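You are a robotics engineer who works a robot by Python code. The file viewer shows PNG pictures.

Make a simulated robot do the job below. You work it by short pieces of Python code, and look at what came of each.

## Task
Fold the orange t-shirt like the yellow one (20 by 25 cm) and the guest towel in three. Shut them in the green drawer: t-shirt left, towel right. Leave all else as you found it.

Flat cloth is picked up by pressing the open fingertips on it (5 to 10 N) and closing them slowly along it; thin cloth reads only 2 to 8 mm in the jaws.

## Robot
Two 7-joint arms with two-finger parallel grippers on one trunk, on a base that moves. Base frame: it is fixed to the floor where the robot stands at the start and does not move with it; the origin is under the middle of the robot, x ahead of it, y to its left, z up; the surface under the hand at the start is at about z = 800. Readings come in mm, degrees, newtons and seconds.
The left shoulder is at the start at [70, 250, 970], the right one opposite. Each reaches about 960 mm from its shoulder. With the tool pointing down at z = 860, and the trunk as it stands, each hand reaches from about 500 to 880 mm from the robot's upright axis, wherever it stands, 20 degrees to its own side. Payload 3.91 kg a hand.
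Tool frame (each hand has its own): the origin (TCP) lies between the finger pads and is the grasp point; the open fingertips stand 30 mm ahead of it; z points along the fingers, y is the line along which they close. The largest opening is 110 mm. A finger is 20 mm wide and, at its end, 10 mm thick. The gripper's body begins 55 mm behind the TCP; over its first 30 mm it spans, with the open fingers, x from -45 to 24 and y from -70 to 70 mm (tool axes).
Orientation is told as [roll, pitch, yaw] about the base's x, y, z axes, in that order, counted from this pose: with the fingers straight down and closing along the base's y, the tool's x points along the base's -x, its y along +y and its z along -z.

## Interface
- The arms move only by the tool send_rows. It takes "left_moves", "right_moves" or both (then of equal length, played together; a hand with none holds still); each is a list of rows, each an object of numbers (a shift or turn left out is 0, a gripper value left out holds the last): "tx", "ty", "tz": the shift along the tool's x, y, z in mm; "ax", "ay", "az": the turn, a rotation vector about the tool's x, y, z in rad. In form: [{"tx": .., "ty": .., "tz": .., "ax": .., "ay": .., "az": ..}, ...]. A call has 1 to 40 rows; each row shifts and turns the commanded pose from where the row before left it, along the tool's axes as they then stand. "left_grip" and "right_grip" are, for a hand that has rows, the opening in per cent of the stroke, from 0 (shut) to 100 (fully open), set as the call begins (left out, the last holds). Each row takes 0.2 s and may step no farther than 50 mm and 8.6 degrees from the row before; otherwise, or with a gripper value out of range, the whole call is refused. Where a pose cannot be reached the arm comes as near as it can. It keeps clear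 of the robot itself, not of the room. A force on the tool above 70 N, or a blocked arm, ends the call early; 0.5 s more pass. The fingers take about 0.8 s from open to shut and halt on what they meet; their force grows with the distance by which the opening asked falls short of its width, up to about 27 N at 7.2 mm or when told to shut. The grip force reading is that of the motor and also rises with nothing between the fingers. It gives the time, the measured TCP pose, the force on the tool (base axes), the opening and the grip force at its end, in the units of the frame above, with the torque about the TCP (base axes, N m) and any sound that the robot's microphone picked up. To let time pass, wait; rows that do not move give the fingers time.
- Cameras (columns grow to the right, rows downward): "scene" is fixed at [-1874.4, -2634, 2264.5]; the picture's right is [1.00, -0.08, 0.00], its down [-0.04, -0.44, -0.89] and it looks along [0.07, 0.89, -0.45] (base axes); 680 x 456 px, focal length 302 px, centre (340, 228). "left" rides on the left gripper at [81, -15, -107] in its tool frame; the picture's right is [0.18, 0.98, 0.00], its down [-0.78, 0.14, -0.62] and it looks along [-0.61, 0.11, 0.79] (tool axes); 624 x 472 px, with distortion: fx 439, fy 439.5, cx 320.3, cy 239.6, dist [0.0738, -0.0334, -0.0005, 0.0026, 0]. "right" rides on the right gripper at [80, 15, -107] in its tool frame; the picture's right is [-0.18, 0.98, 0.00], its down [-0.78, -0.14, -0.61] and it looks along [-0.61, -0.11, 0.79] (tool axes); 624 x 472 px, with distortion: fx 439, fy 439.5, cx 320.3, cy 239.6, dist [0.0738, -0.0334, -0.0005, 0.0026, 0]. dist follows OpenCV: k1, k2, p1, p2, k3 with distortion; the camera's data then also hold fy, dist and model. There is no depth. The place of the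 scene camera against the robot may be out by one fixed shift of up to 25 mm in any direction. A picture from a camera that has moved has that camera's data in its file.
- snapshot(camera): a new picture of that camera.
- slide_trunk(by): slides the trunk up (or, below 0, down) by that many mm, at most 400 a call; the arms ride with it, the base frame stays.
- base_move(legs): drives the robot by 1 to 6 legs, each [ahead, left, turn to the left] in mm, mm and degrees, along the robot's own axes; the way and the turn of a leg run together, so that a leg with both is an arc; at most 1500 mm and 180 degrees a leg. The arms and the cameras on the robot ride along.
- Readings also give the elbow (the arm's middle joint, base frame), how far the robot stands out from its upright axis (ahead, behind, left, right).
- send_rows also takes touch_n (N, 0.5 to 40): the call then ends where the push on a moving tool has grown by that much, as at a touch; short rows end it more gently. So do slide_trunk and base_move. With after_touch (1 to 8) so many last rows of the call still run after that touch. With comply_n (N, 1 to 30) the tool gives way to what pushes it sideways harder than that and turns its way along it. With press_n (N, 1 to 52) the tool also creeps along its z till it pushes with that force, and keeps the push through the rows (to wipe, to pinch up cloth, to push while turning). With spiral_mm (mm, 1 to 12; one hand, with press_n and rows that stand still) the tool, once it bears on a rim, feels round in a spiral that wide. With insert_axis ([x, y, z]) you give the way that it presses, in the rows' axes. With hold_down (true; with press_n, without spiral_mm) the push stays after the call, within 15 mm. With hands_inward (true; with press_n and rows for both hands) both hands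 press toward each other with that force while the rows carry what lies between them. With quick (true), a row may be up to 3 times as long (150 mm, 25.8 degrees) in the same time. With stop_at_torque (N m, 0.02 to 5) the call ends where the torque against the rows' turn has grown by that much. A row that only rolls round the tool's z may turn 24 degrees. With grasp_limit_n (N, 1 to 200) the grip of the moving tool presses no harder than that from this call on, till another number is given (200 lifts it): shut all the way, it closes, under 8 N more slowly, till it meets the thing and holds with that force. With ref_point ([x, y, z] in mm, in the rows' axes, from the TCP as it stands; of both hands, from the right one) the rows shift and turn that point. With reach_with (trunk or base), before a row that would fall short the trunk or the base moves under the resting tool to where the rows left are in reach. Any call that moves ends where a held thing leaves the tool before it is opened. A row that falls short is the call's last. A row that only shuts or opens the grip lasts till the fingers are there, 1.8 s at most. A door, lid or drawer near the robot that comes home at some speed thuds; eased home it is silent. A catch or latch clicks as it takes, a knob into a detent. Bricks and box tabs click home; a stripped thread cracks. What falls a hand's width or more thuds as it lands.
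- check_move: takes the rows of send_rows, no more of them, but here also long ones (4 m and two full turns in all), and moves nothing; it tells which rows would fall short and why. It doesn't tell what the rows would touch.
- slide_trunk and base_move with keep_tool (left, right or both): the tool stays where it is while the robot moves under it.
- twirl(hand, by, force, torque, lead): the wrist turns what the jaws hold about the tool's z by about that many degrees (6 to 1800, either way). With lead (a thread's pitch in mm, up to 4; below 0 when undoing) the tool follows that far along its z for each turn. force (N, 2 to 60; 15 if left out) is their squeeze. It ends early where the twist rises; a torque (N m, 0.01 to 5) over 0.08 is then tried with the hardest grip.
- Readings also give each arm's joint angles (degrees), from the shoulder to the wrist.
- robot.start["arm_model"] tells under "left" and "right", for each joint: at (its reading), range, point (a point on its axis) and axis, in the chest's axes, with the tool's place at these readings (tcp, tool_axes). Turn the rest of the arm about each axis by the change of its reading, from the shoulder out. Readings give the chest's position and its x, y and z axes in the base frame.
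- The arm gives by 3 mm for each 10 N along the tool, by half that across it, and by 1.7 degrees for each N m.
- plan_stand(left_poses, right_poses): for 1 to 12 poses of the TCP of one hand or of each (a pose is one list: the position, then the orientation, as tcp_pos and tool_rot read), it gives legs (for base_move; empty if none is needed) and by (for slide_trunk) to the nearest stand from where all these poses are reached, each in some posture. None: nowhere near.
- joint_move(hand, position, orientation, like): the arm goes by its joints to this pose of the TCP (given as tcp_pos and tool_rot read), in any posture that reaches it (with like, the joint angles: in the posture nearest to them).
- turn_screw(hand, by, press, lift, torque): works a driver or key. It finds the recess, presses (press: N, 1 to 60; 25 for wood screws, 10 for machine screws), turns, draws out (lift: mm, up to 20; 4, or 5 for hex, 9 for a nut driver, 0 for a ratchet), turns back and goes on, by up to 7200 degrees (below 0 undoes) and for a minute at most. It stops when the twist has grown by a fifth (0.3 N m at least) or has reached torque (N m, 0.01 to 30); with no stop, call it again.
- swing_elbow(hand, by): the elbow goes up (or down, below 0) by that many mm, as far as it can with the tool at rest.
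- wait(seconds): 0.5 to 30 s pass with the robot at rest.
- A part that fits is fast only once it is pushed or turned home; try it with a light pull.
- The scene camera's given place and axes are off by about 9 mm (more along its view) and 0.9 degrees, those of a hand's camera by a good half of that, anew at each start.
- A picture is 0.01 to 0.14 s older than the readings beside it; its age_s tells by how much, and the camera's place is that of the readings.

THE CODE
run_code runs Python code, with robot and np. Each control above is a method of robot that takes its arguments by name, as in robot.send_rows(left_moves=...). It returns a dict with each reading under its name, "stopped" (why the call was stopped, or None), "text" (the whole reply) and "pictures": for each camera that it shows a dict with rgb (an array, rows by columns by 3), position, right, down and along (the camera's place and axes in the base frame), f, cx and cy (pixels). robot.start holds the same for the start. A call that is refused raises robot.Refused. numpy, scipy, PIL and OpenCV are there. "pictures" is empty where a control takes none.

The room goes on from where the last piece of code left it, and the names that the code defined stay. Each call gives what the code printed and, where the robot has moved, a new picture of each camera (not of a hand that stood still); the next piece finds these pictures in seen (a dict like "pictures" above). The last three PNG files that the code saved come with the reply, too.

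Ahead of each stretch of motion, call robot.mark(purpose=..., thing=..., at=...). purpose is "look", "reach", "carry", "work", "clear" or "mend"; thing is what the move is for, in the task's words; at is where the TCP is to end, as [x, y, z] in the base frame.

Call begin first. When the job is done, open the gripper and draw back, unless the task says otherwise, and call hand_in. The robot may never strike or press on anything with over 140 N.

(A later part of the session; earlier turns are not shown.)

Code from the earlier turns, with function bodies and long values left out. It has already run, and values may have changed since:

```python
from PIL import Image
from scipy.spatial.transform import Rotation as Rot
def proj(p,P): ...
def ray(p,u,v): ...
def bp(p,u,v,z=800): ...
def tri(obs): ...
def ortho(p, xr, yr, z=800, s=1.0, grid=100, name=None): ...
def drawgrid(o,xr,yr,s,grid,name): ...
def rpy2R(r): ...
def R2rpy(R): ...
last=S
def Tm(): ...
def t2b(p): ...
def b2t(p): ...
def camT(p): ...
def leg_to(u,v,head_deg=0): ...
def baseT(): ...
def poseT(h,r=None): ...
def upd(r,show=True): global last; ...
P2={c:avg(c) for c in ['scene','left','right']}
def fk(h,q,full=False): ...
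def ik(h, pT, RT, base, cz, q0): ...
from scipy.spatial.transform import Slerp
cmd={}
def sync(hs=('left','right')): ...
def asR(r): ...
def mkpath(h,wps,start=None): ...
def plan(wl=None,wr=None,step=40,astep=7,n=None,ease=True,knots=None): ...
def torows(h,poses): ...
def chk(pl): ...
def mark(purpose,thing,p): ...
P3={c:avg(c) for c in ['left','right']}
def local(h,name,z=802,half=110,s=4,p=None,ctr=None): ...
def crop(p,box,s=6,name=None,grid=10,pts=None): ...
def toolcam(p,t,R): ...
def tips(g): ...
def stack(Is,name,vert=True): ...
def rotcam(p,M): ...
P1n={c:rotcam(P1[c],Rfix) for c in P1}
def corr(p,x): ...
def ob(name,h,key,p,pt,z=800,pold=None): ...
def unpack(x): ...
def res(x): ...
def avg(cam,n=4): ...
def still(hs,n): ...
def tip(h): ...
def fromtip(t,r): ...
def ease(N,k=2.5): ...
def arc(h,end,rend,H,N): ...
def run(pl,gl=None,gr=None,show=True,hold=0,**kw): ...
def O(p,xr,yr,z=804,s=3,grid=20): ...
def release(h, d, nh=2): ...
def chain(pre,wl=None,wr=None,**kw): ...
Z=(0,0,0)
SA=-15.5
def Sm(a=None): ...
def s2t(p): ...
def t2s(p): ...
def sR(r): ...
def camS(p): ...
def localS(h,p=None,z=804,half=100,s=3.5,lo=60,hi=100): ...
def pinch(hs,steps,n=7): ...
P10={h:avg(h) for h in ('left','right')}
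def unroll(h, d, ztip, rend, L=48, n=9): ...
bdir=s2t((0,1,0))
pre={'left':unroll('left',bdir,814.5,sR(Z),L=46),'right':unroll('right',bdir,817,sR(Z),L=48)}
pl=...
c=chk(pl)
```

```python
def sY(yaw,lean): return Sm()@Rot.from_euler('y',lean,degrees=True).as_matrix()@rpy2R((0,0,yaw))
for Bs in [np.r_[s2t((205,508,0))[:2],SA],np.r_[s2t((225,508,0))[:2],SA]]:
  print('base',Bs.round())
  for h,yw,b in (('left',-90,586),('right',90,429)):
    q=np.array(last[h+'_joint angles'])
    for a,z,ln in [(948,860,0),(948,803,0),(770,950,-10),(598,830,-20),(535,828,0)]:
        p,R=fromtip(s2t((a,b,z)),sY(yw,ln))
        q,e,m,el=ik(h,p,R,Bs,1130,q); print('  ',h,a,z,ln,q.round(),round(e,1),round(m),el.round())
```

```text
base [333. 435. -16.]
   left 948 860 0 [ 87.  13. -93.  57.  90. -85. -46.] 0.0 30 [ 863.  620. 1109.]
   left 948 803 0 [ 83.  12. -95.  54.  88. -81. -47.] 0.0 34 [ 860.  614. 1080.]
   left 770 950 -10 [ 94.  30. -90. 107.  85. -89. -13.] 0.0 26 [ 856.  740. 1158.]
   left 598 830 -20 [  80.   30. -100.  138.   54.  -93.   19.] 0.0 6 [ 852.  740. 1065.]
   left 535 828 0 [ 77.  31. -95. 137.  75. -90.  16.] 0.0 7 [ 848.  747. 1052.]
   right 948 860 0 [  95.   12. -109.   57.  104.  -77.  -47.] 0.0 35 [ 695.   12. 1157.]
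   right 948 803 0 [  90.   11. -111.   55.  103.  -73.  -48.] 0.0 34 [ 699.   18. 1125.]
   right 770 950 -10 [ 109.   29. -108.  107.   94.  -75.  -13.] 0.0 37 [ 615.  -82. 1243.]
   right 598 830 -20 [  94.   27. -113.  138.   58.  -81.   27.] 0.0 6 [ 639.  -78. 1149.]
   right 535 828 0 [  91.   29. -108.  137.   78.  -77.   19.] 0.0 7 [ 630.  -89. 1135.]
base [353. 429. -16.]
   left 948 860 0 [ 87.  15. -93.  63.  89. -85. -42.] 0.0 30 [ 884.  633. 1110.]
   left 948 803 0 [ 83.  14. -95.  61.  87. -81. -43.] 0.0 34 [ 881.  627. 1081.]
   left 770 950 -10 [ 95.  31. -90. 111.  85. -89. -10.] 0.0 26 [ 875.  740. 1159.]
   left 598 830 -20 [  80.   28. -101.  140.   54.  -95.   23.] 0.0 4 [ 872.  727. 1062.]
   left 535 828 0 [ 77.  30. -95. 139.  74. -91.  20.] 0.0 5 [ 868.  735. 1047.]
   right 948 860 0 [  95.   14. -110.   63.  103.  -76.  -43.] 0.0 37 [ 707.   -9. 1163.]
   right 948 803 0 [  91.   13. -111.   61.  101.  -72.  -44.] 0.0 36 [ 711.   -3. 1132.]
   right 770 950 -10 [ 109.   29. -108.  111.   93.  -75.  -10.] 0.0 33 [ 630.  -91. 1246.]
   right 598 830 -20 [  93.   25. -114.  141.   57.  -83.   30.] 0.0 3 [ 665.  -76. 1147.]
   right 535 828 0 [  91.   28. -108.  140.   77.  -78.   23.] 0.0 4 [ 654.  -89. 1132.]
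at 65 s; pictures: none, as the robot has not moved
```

```python
g=s2t((197,508,0))
mark('reach','orange t-shirt, shoulders',s2t((948,586,900)))
upd(robot.base_move(legs=[leg_to(g[0],g[1],SA)]));sync()
print([t2s(cmd[h][0]).round() for h in cmd])
pl=plan([(s2t((948,587,895)),sY(-90,0))],[(s2t((948,429,895)),sY(90,0))],step=35)
c=chk(pl)
if 'every row is in reach' in c['text']:
    run(pl,gl=37,gr=37); sync()
    P13={h:avg(h) for h in ('left','right')}
    stack([localS('left',P13['left'],z=809,lo=100,hi=80),localS('right',P13['right'],z=807,lo=100,hi=80)],'a.png',False)
```

```text
t 66.0 stopped: None baseT [325.  436.8 -16.6] chest z 1129.2
  left [ 667.7  399.7 1060.8] [  0.    0.2 -30.8] F [-0.1  0.2  0. ] gap 24.0 gf 0.1 q [100, 27, -76, 133, 109, -98, 94]
  right [ 811.2  152.2 1089.1] [ -0.1   0.1 -31. ] F [-0.2 -0.4 -0.2] gap 23.8 gf 0.0 q [122, 34, -109, 103, 116, -85, 78]
[array([ 537.,  564., 1061.]), array([ 741.,  363., 1089.])]
check: every row is in reach
t 70.8 stopped: None baseT [324.9 436.8 -16.5] chest z 1138.2
  left [1070.7  314.3  895.2] [ 1.000e-01  1.000e-01 -1.053e+02] F [0.  0.2 0.5] gap 41.0 gf 0.0 q [83, 14, -85, 58, 82, -89, -46]
  right [1028.   161.2  896. ] [-0.2  0.2 74.5] F [-0.   0.4 -0.3] gap 40.8 gf 0.1 q [92, 10, -104, 55, 99, -80, -48]
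at 71 s; pictures: scene, right, left, a.png
```

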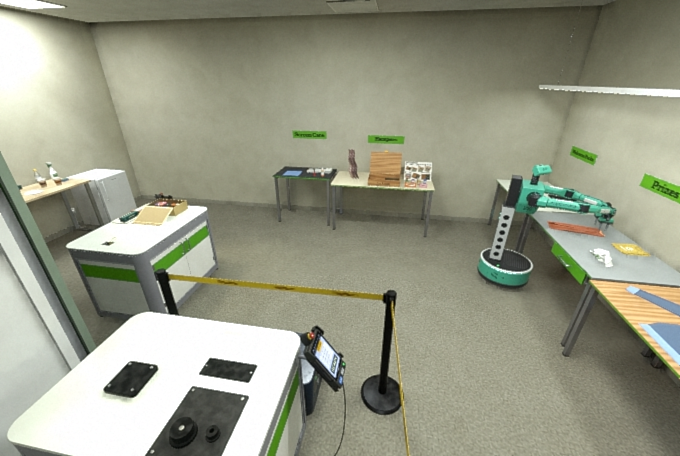

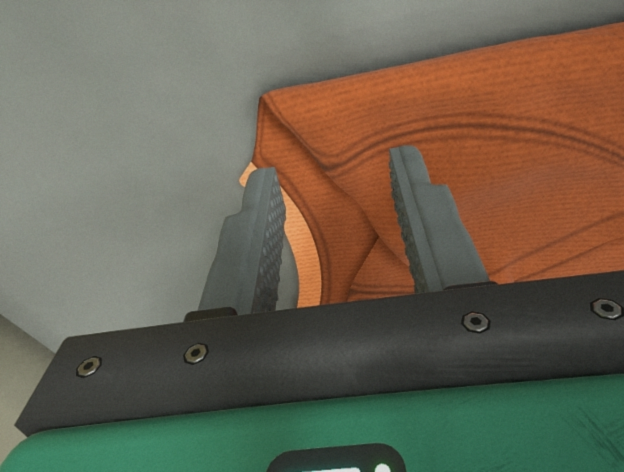

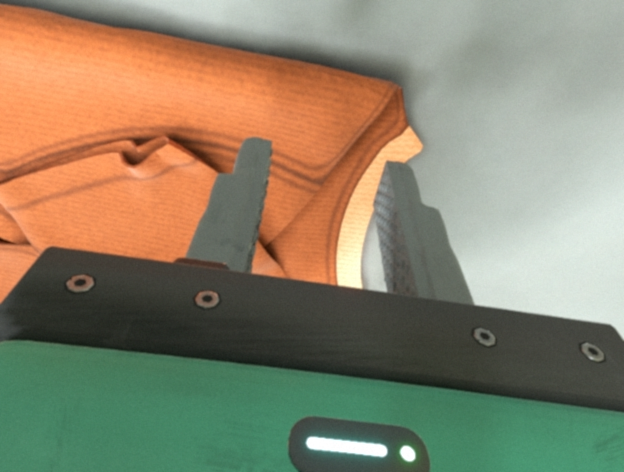

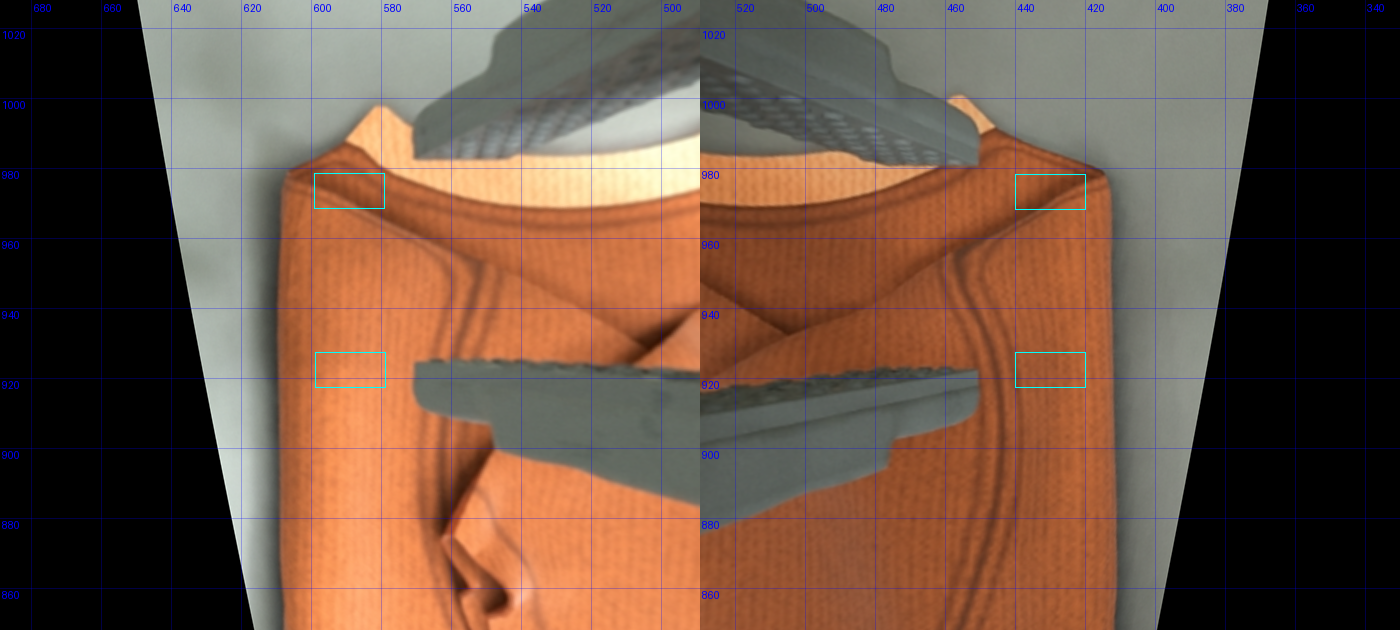

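```python
run(plan([(s2t((942,592,846)),sY(-90,0))],[(s2t((942,429,843)),sY(90,0))],step=25),show=False)
mark('work','orange t-shirt, pinch the shoulders',s2t((942,592,838)))
r=pinch(['left','right'],[26,15,0],n=8)
P14={h:avg(h) for h in ('left','right')}
stack([localS('left',P14['left'],z=809,lo=100,hi=80),localS('right',P14['right'],z=807,lo=100,hi=80)],'a.png',False)
```

```text
t 81.5 stopped: None baseT [324.9 436.8 -16.5] chest z 1138.2
  left [1066.1  317.5  836.9] [ 1.000e-01 -3.000e-01 -1.057e+02] F [-1.7 -0.1  8.7] gap 8.9 gf 5.1 q [78, 14, -85, 57, 79, -85, -47]
  right [1022.4  161.7  831.7] [ 0.2 -0.3 74.8] F [0.9 1.3 8.2] gap 4.3 gf 27.1 q [86, 10, -103, 53, 96, -76, -48]
at 81 s; pictures: scene, right, left, a.png
```

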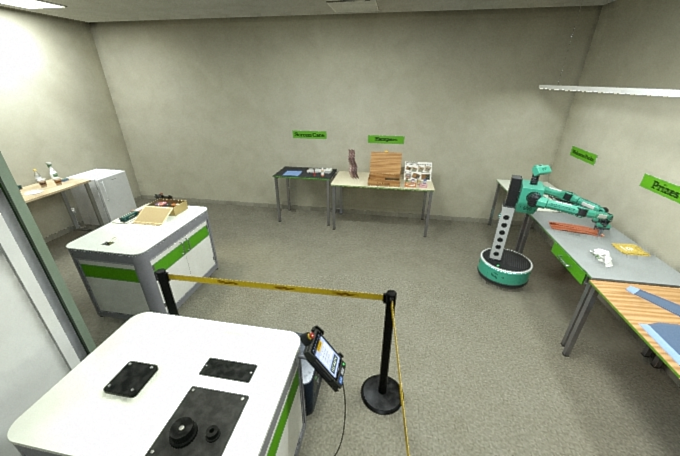

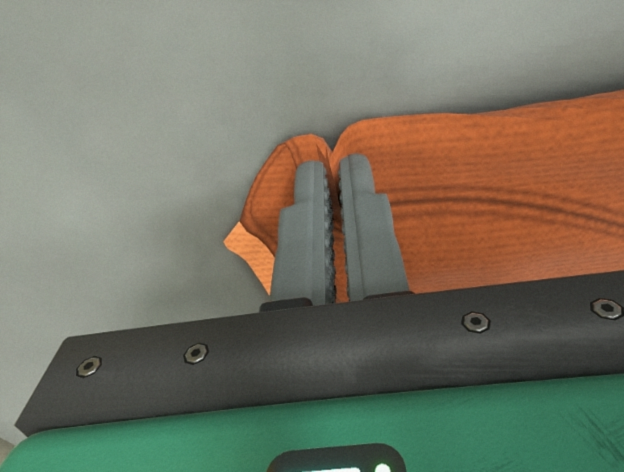

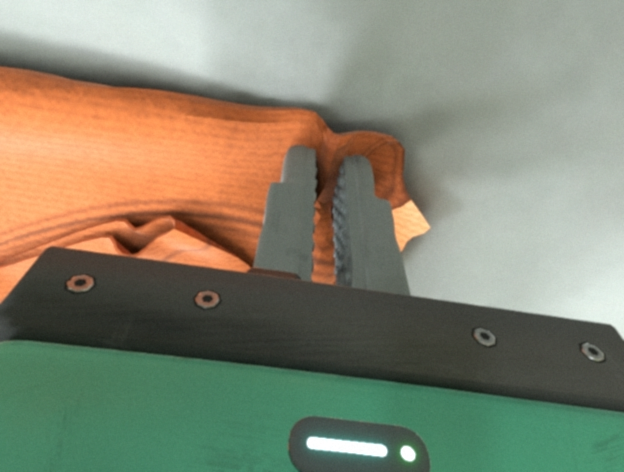

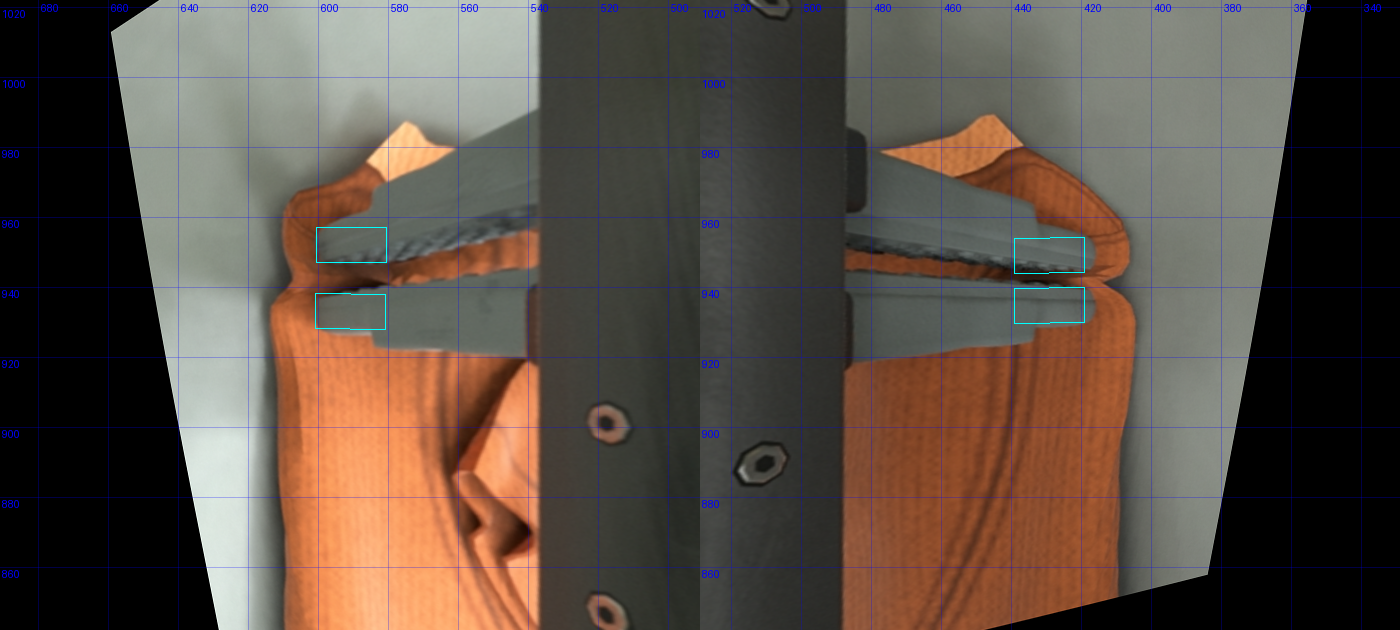

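```python
pl={'left':arc('left',s2t((603,591,832)),sY(-90,-20),135,24),'right':arc('right',s2t((603,429,828)),sY(90,-20),135,24)}
c=chk(pl)
if 'every row is in reach' in c['text']:
    mark('work','orange t-shirt, fold in half',pl['left'][-1][0])
    run(pl); sync()
    P15={h:avg(h) for h in ('left','right','scene')}
    stack([localS('left',P15['left'],z=815,lo=110,hi=220,s=2.6),localS('right',P15['right'],z=812,lo=110,hi=220,s=2.6)],'a.png',False)
    crop(P15['scene'],(520,190,640,270),8,'b.png',grid=0)
```

```text
check: every row is in reach
t 86.8 stopped: None baseT [324.9 436.8 -16.5] chest z 1138.5
  left [728.5 411.2 860.9] [  19.5    0.3 -105.2] F [-0.1  0.4  0. ] gap 3.8 gf 22.5 q [75, 33, -95, 137, 52, -96, 15]
  right [686.  256.2 855.9] [-19.8   0.4  74.5] F [-0.3 -0.1 -0.5] gap 4.1 gf 26.7 q [94, 25, -114, 135, 57, -80, 25]
at 90 s; pictures: scene, right, left, a.png, b.png
```

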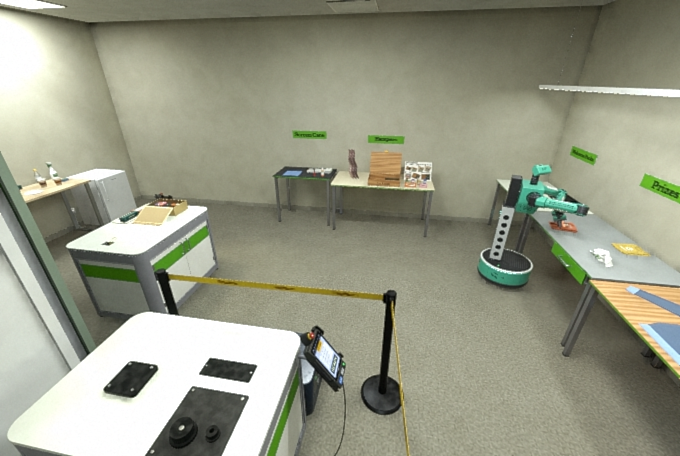

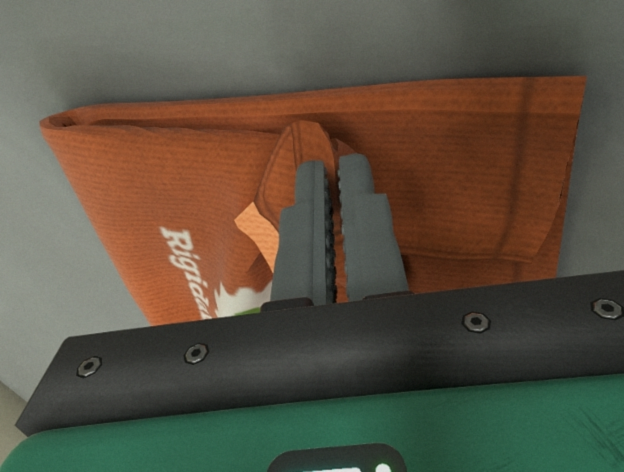

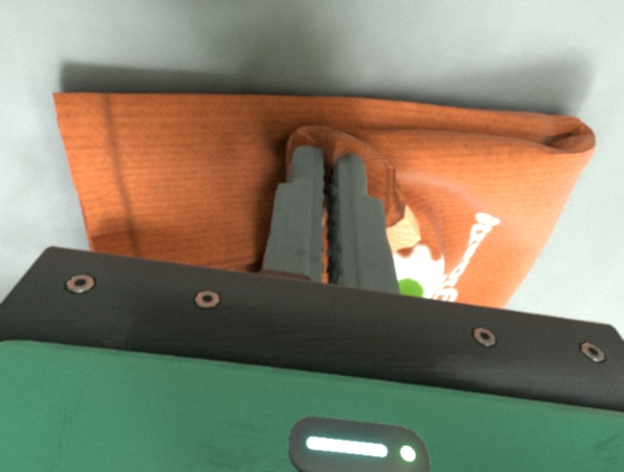

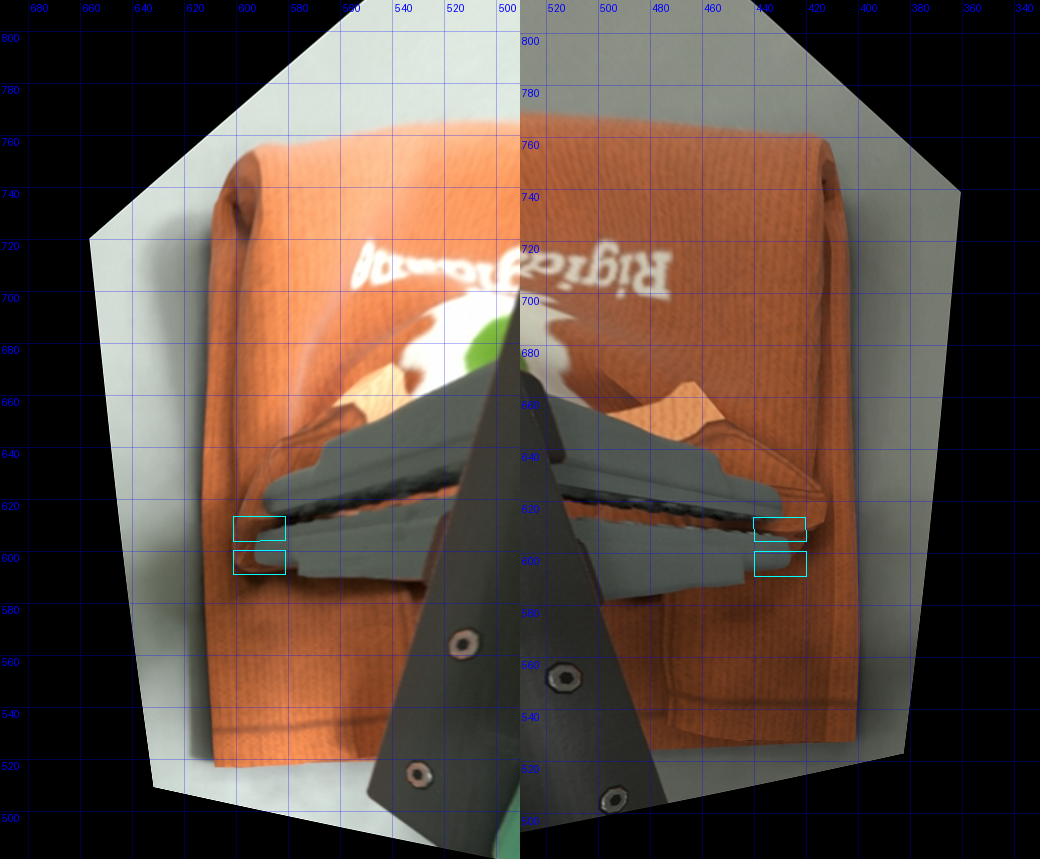

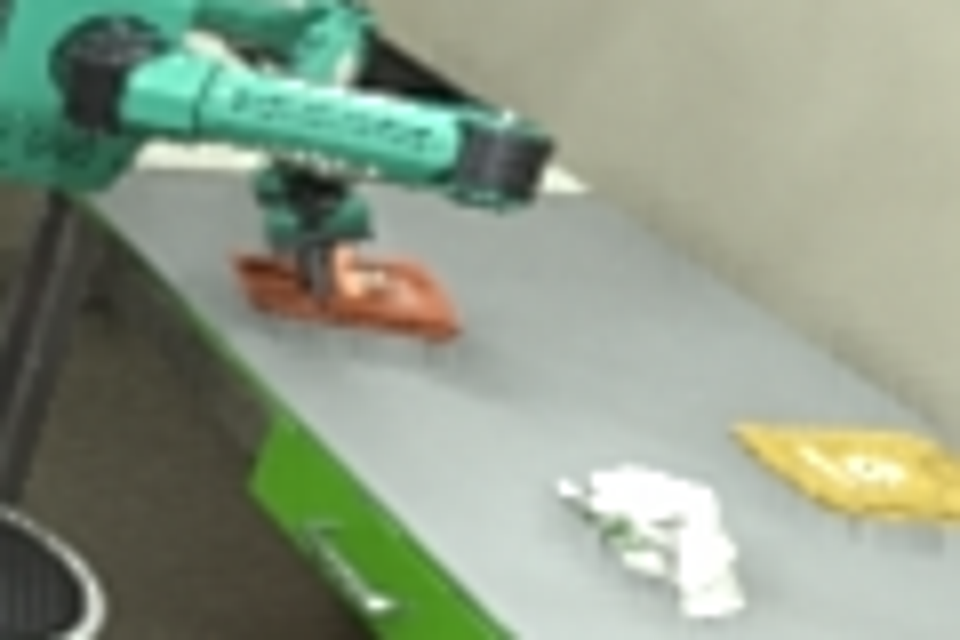

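```python
adir=s2t((1,0,0))
pre={'left':unroll('left',-adir,829,sY(-90,0),L=78,n=10),'right':unroll('right',-adir,825,sY(90,0),L=78,n=10)}
pl=chain(pre,[(s2t((522,594,885)),sY(-90,0)),(s2t((570,625,950)),sY(-90,0))],[(s2t((522,426,881)),sY(90,0)),(s2t((570,395,950)),sY(90,0))],step=30)
c=chk(pl)
if 'every row is in reach' in c['text']:
    mark('clear','orange t-shirt',pl['left'][-1][0])
    run(pl,gl=27,gr=27); sync()
    P16={h:avg(h) for h in ('left','right','scene')}
    stack([O(camS(P16[h]),(470,800),(380,640),z=820,s=2.8) for h in ('left','right')],'a.png',False)
```

```text
check: every row is in reach
t 93.9 stopped: None baseT [324.9 436.8 -16.5] chest z 1138.3
  left [716.3 450.  949.8] [ 4.000e-01 -1.000e-01 -1.057e+02] F [-0.2  0.4  0.1] gap 29.7 gf 0.2 q [82, 40, -81, 137, 88, -97, 7]
  right [654.  228.3 949.1] [-0.3 -0.4 74.5] F [-0.1  0.2 -0.3] gap 30.0 gf 0.1 q [103, 36, -103, 135, 93, -78, 6]
at 94 s; pictures: scene, right, left, a.png
```

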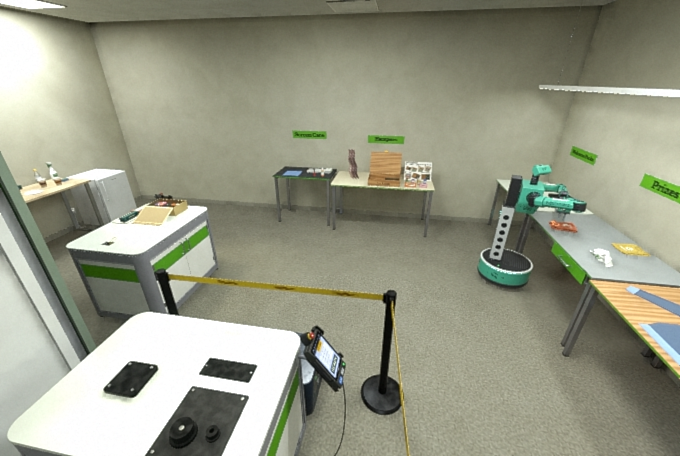

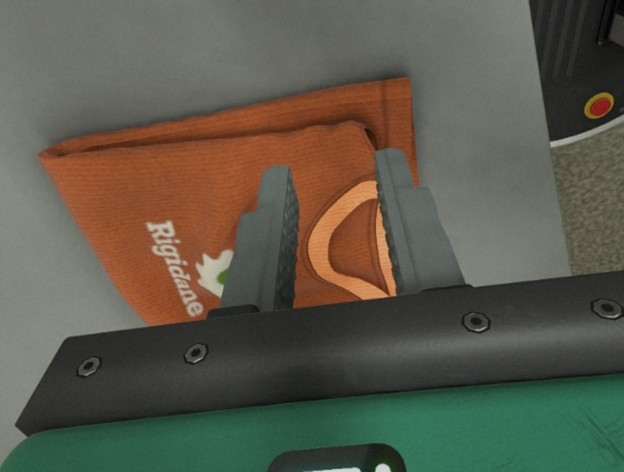

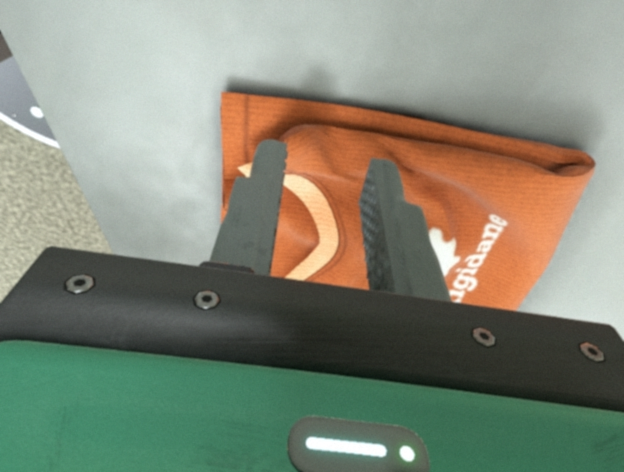

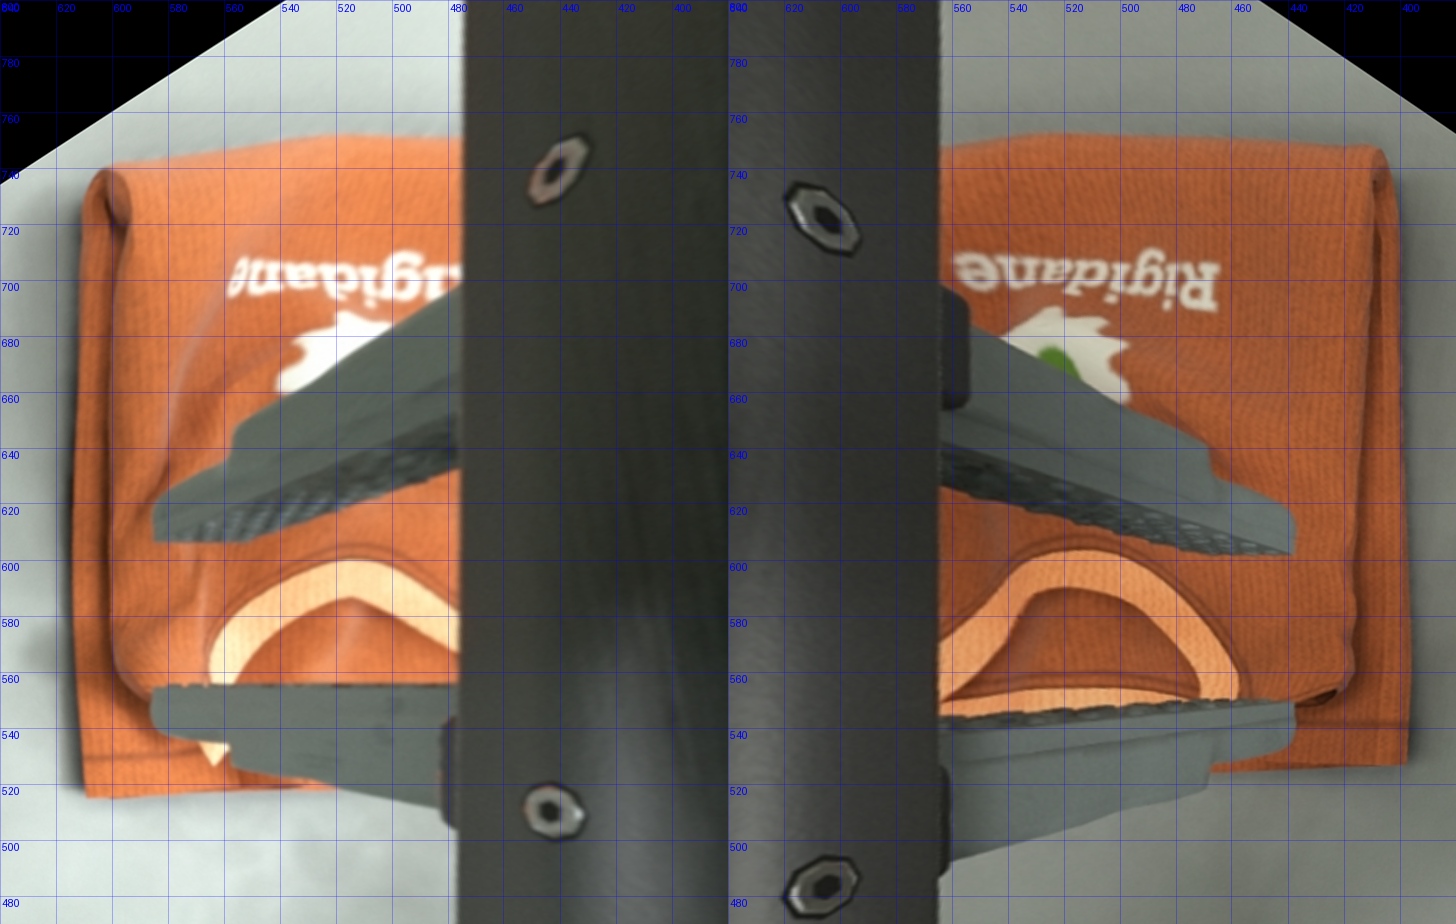

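```python
def up(I): return I.rotate(180)
def enh(p,box,s,gam=1.8):
    x0,y0,x1,y1=box; a=p['rgb'][y0:y1,x0:x1].astype(float); a=(a/a.max())**gam*255
    return Image.fromarray(a.astype(np.uint8)).resize(((x1-x0)*s,(y1-y0)*s),Image.LANCZOS)
stack([up(enh(P1n['right'],(215,115,415,235),7)),up(enh(P2['right'],(70,0,300,135),6))],'a.png')
up(enh(P3['right'],(0,45,290,225),5)).save('b.png')
O(P2['right'],(980,1300),(-260,40),z=820,s=2.5).save('c.png')
```

```text
at 94 s; pictures: a.png, b.png, c.png
```

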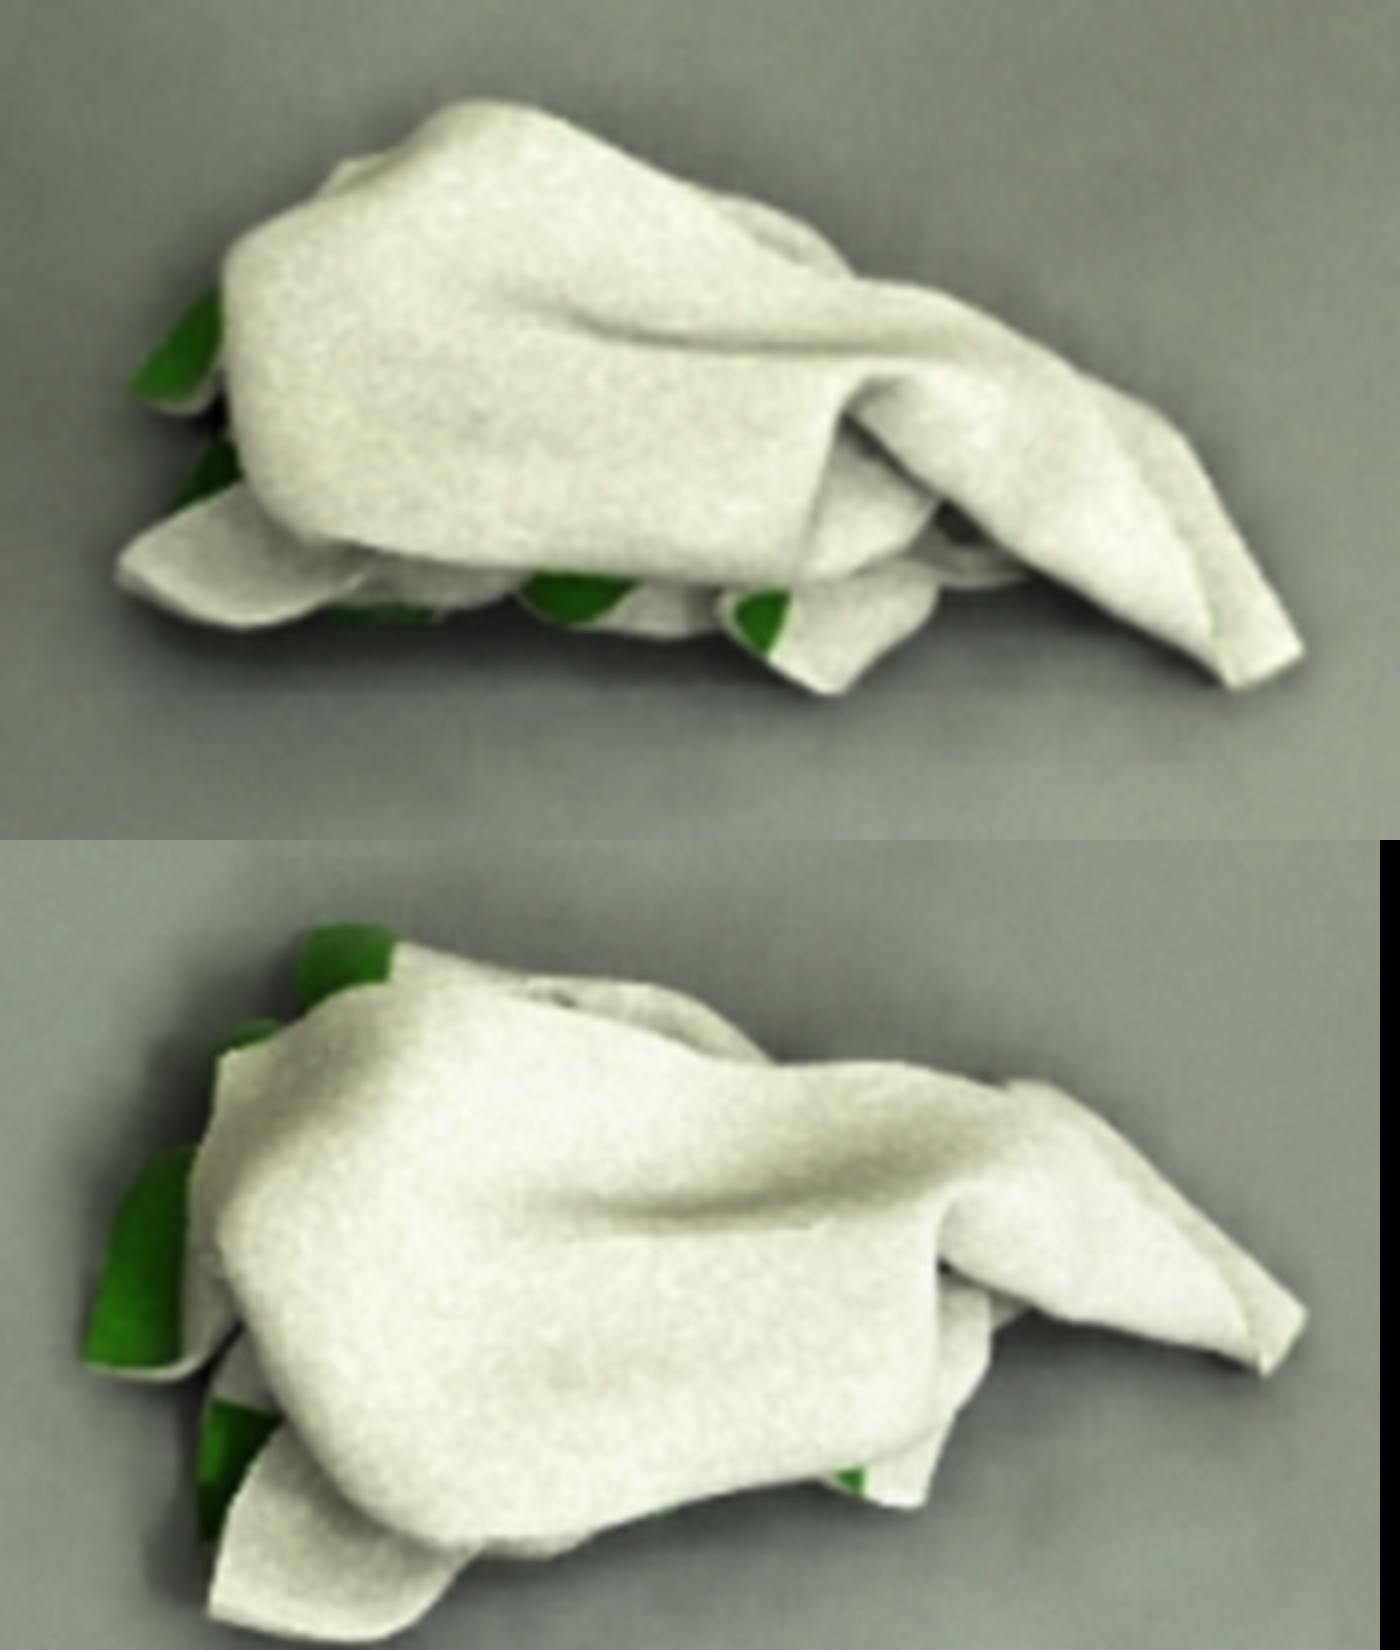

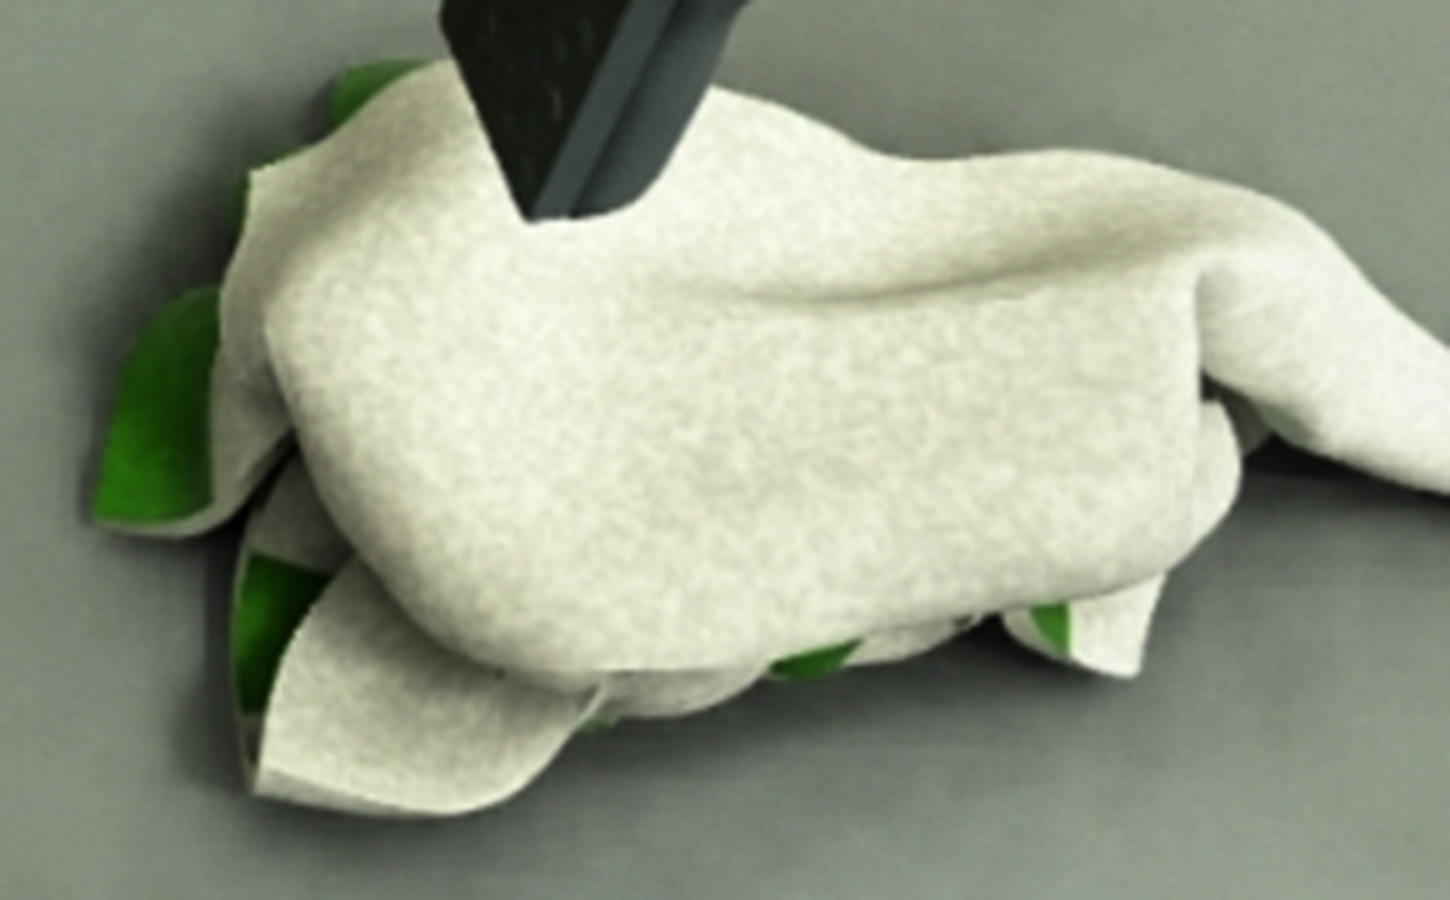

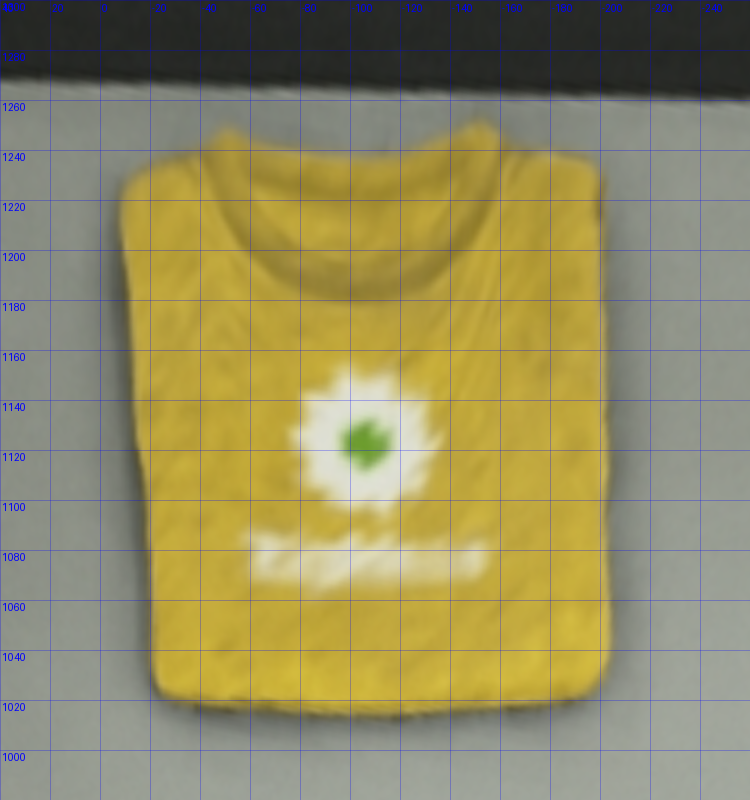

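```python
mark('reach','guest towel, its top corner',[750,-460,960])
upd(robot.slide_trunk(by=160),False)
upd(robot.base_move(legs=[leg_to(290,-320,0)]));sync()
pl=plan([((640,-130,1090),(0,0,-60))],[((755,-455,960),(0,0,35))],step=35)
c=chk(pl)
if 'every row is in reach' in c['text']:
    run(pl,gl=100,gr=55); sync()
    P17={h:avg(h) for h in ('left','right')}
    stack([O(P17['right'],(660,900),(-560,-320),z=810,s=3),O(P17['left'],(660,900),(-520,-170),z=820,s=2.4)],'a.png',False)
```

```text
t 100.6 stopped: None baseT [ 294.7 -320.5    0.8] chest z 1297.7
  left [ 666.  -191.2 1109.8] [  0.4  -0.1 -88.3] F [-0.2  0.4 -0.2] gap 29.7 gf 0.1 q [82, 40, -81, 137, 88, -97, 7]
  right [ 672.9 -421.7 1108.7] [-0.3 -0.3 91.9] F [-0.3 -0.1 -0.3] gap 30.0 gf 0.1 q [104, 36, -103, 135, 94, -78, 6]
check: every row is in reach
t 103.0 stopped: None baseT [ 294.8 -320.5    0.8] chest z 1297.7
  left [ 640.9 -130.8 1089.8] [  0.2   0.1 -59.8] F [0.1 0.2 0.1] gap 109.6 gf 0.0 q [78, 52, -81, 144, 85, -96, 30]
  right [ 755.  -455.7  960.1] [ 0.1  0.2 35.1] F [-0.3  0.1 -0.2] gap 59.9 gf 0.1 q [88, 39, -112, 120, 76, -71, 49]
at 103 s; pictures: scene, right, left, a.png
```

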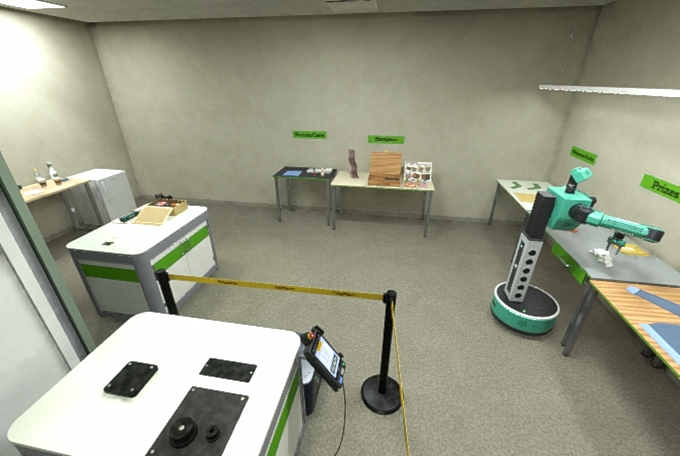

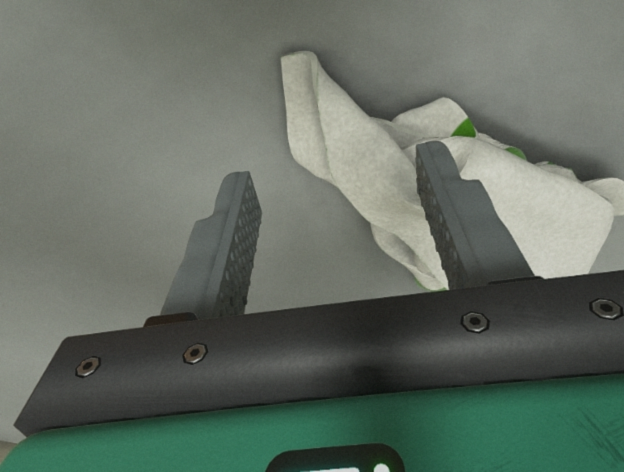

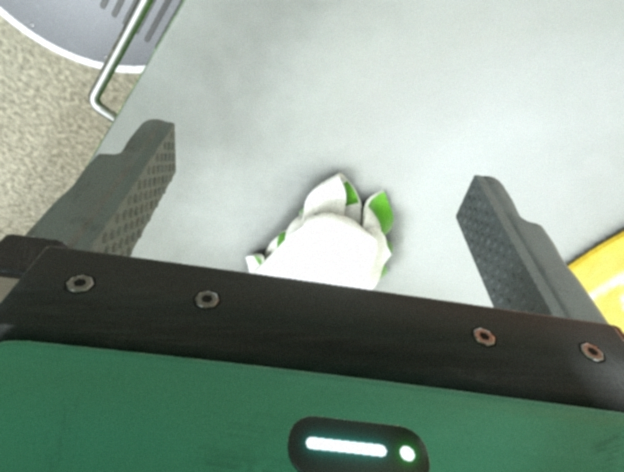

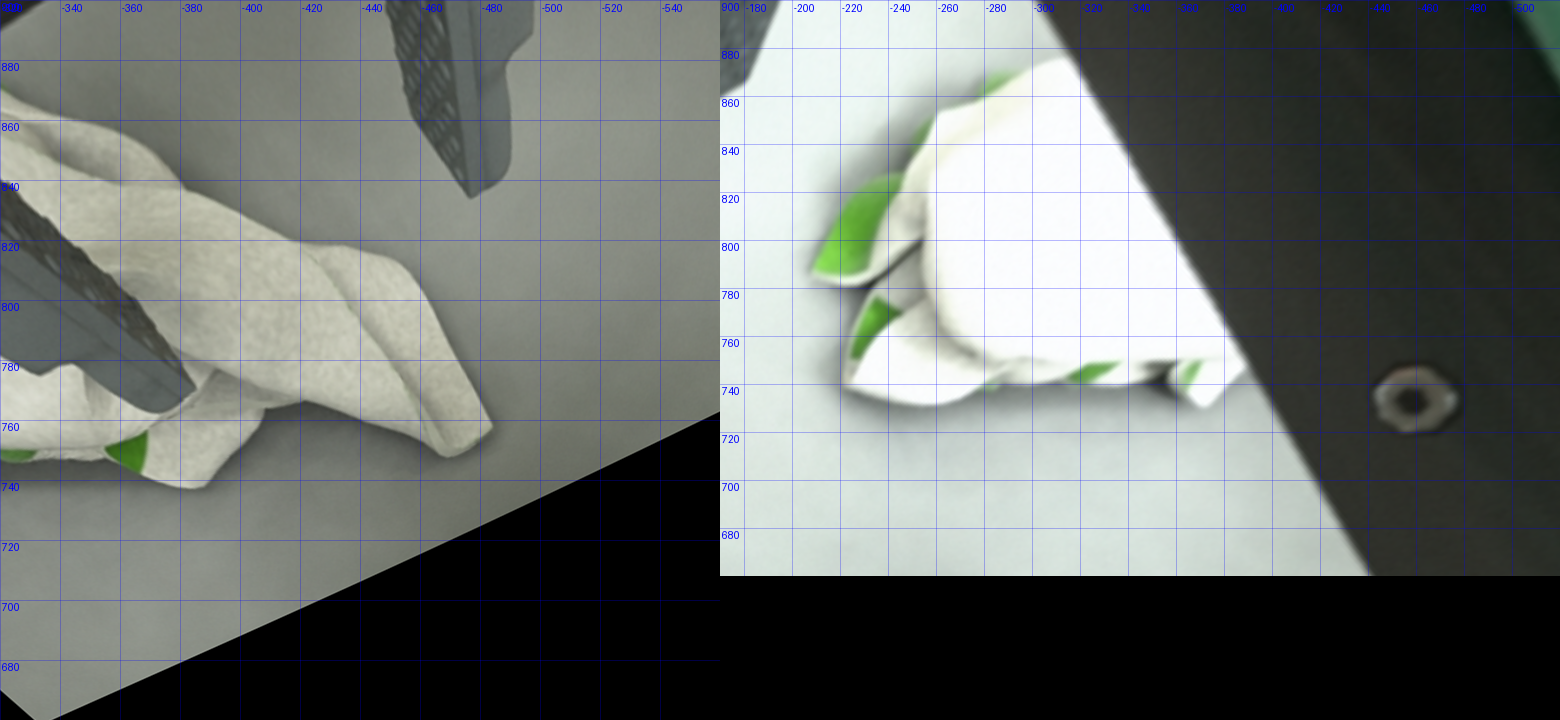

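```python
p=avg('right',12)
a=p['rgb'][30:290,260:540].astype(float).mean(-1); lo,hi=np.percentile(a,3),np.percentile(a,99.8)
Image.fromarray((np.clip((a-lo)/(hi-lo),0,1)**1.6*255).astype(np.uint8)).resize((280*5,260*5),Image.LANCZOS).rotate(180).save('a.png')
X,e=tri([(p,281,57),(P2['right'],83,53)]);print(X.round(1),e)
X,e=tri([(p,312,52),(P2['right'],89,46)]);print(X.round(1),e)
```

```text
[ 759.4 -481.7  786.3] [array([ 4.6, -7.5]), array([0.8, 4. ])]
[ 750.1 -466.6  789.7] [array([ 2.6, -4.5]), array([0.6, 2.3])]
at 103 s; pictures: a.png
```

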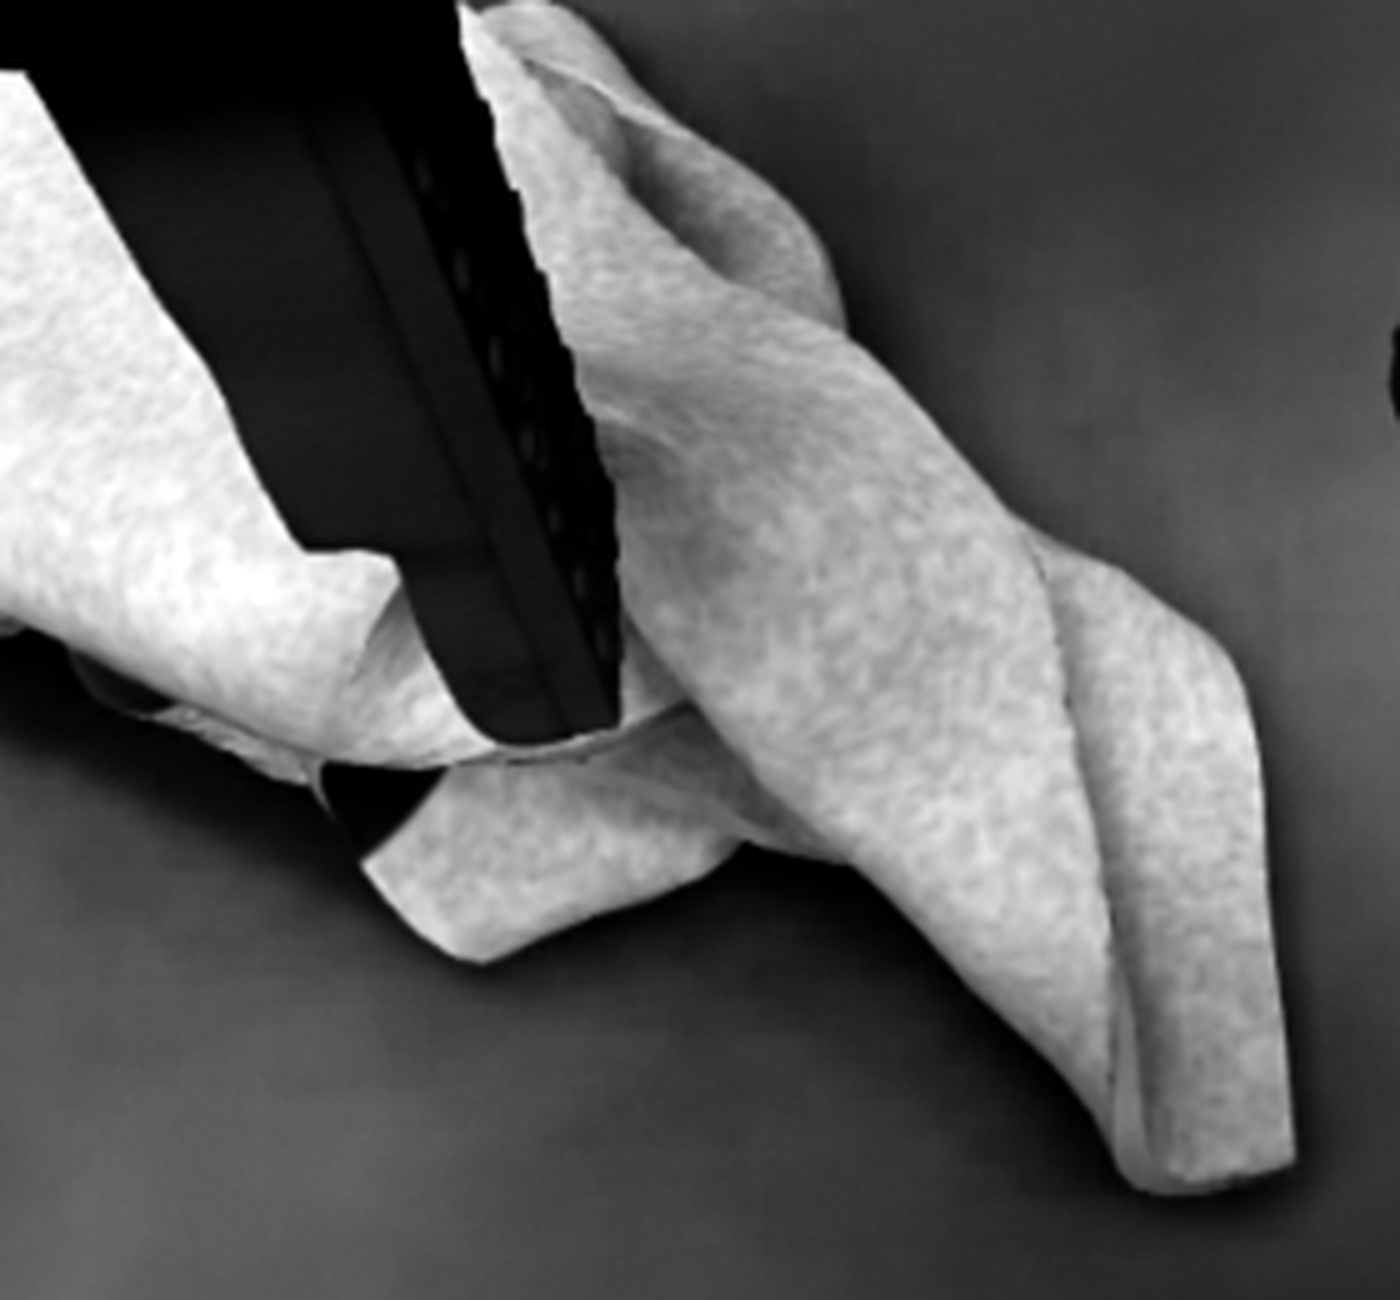

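```python
pR=p;pL=avg('left',8)
stack([crop(pR,(380,80,520,180),6),crop(pL,(225,220,305,280),8)],'a.png',False)
stack([crop(P3['right'],(35,75,115,135),8),crop(P1n['right'],(265,120,345,180),8)],'b.png',False)
```

```text
at 103 s; pictures: a.png, b.png
```

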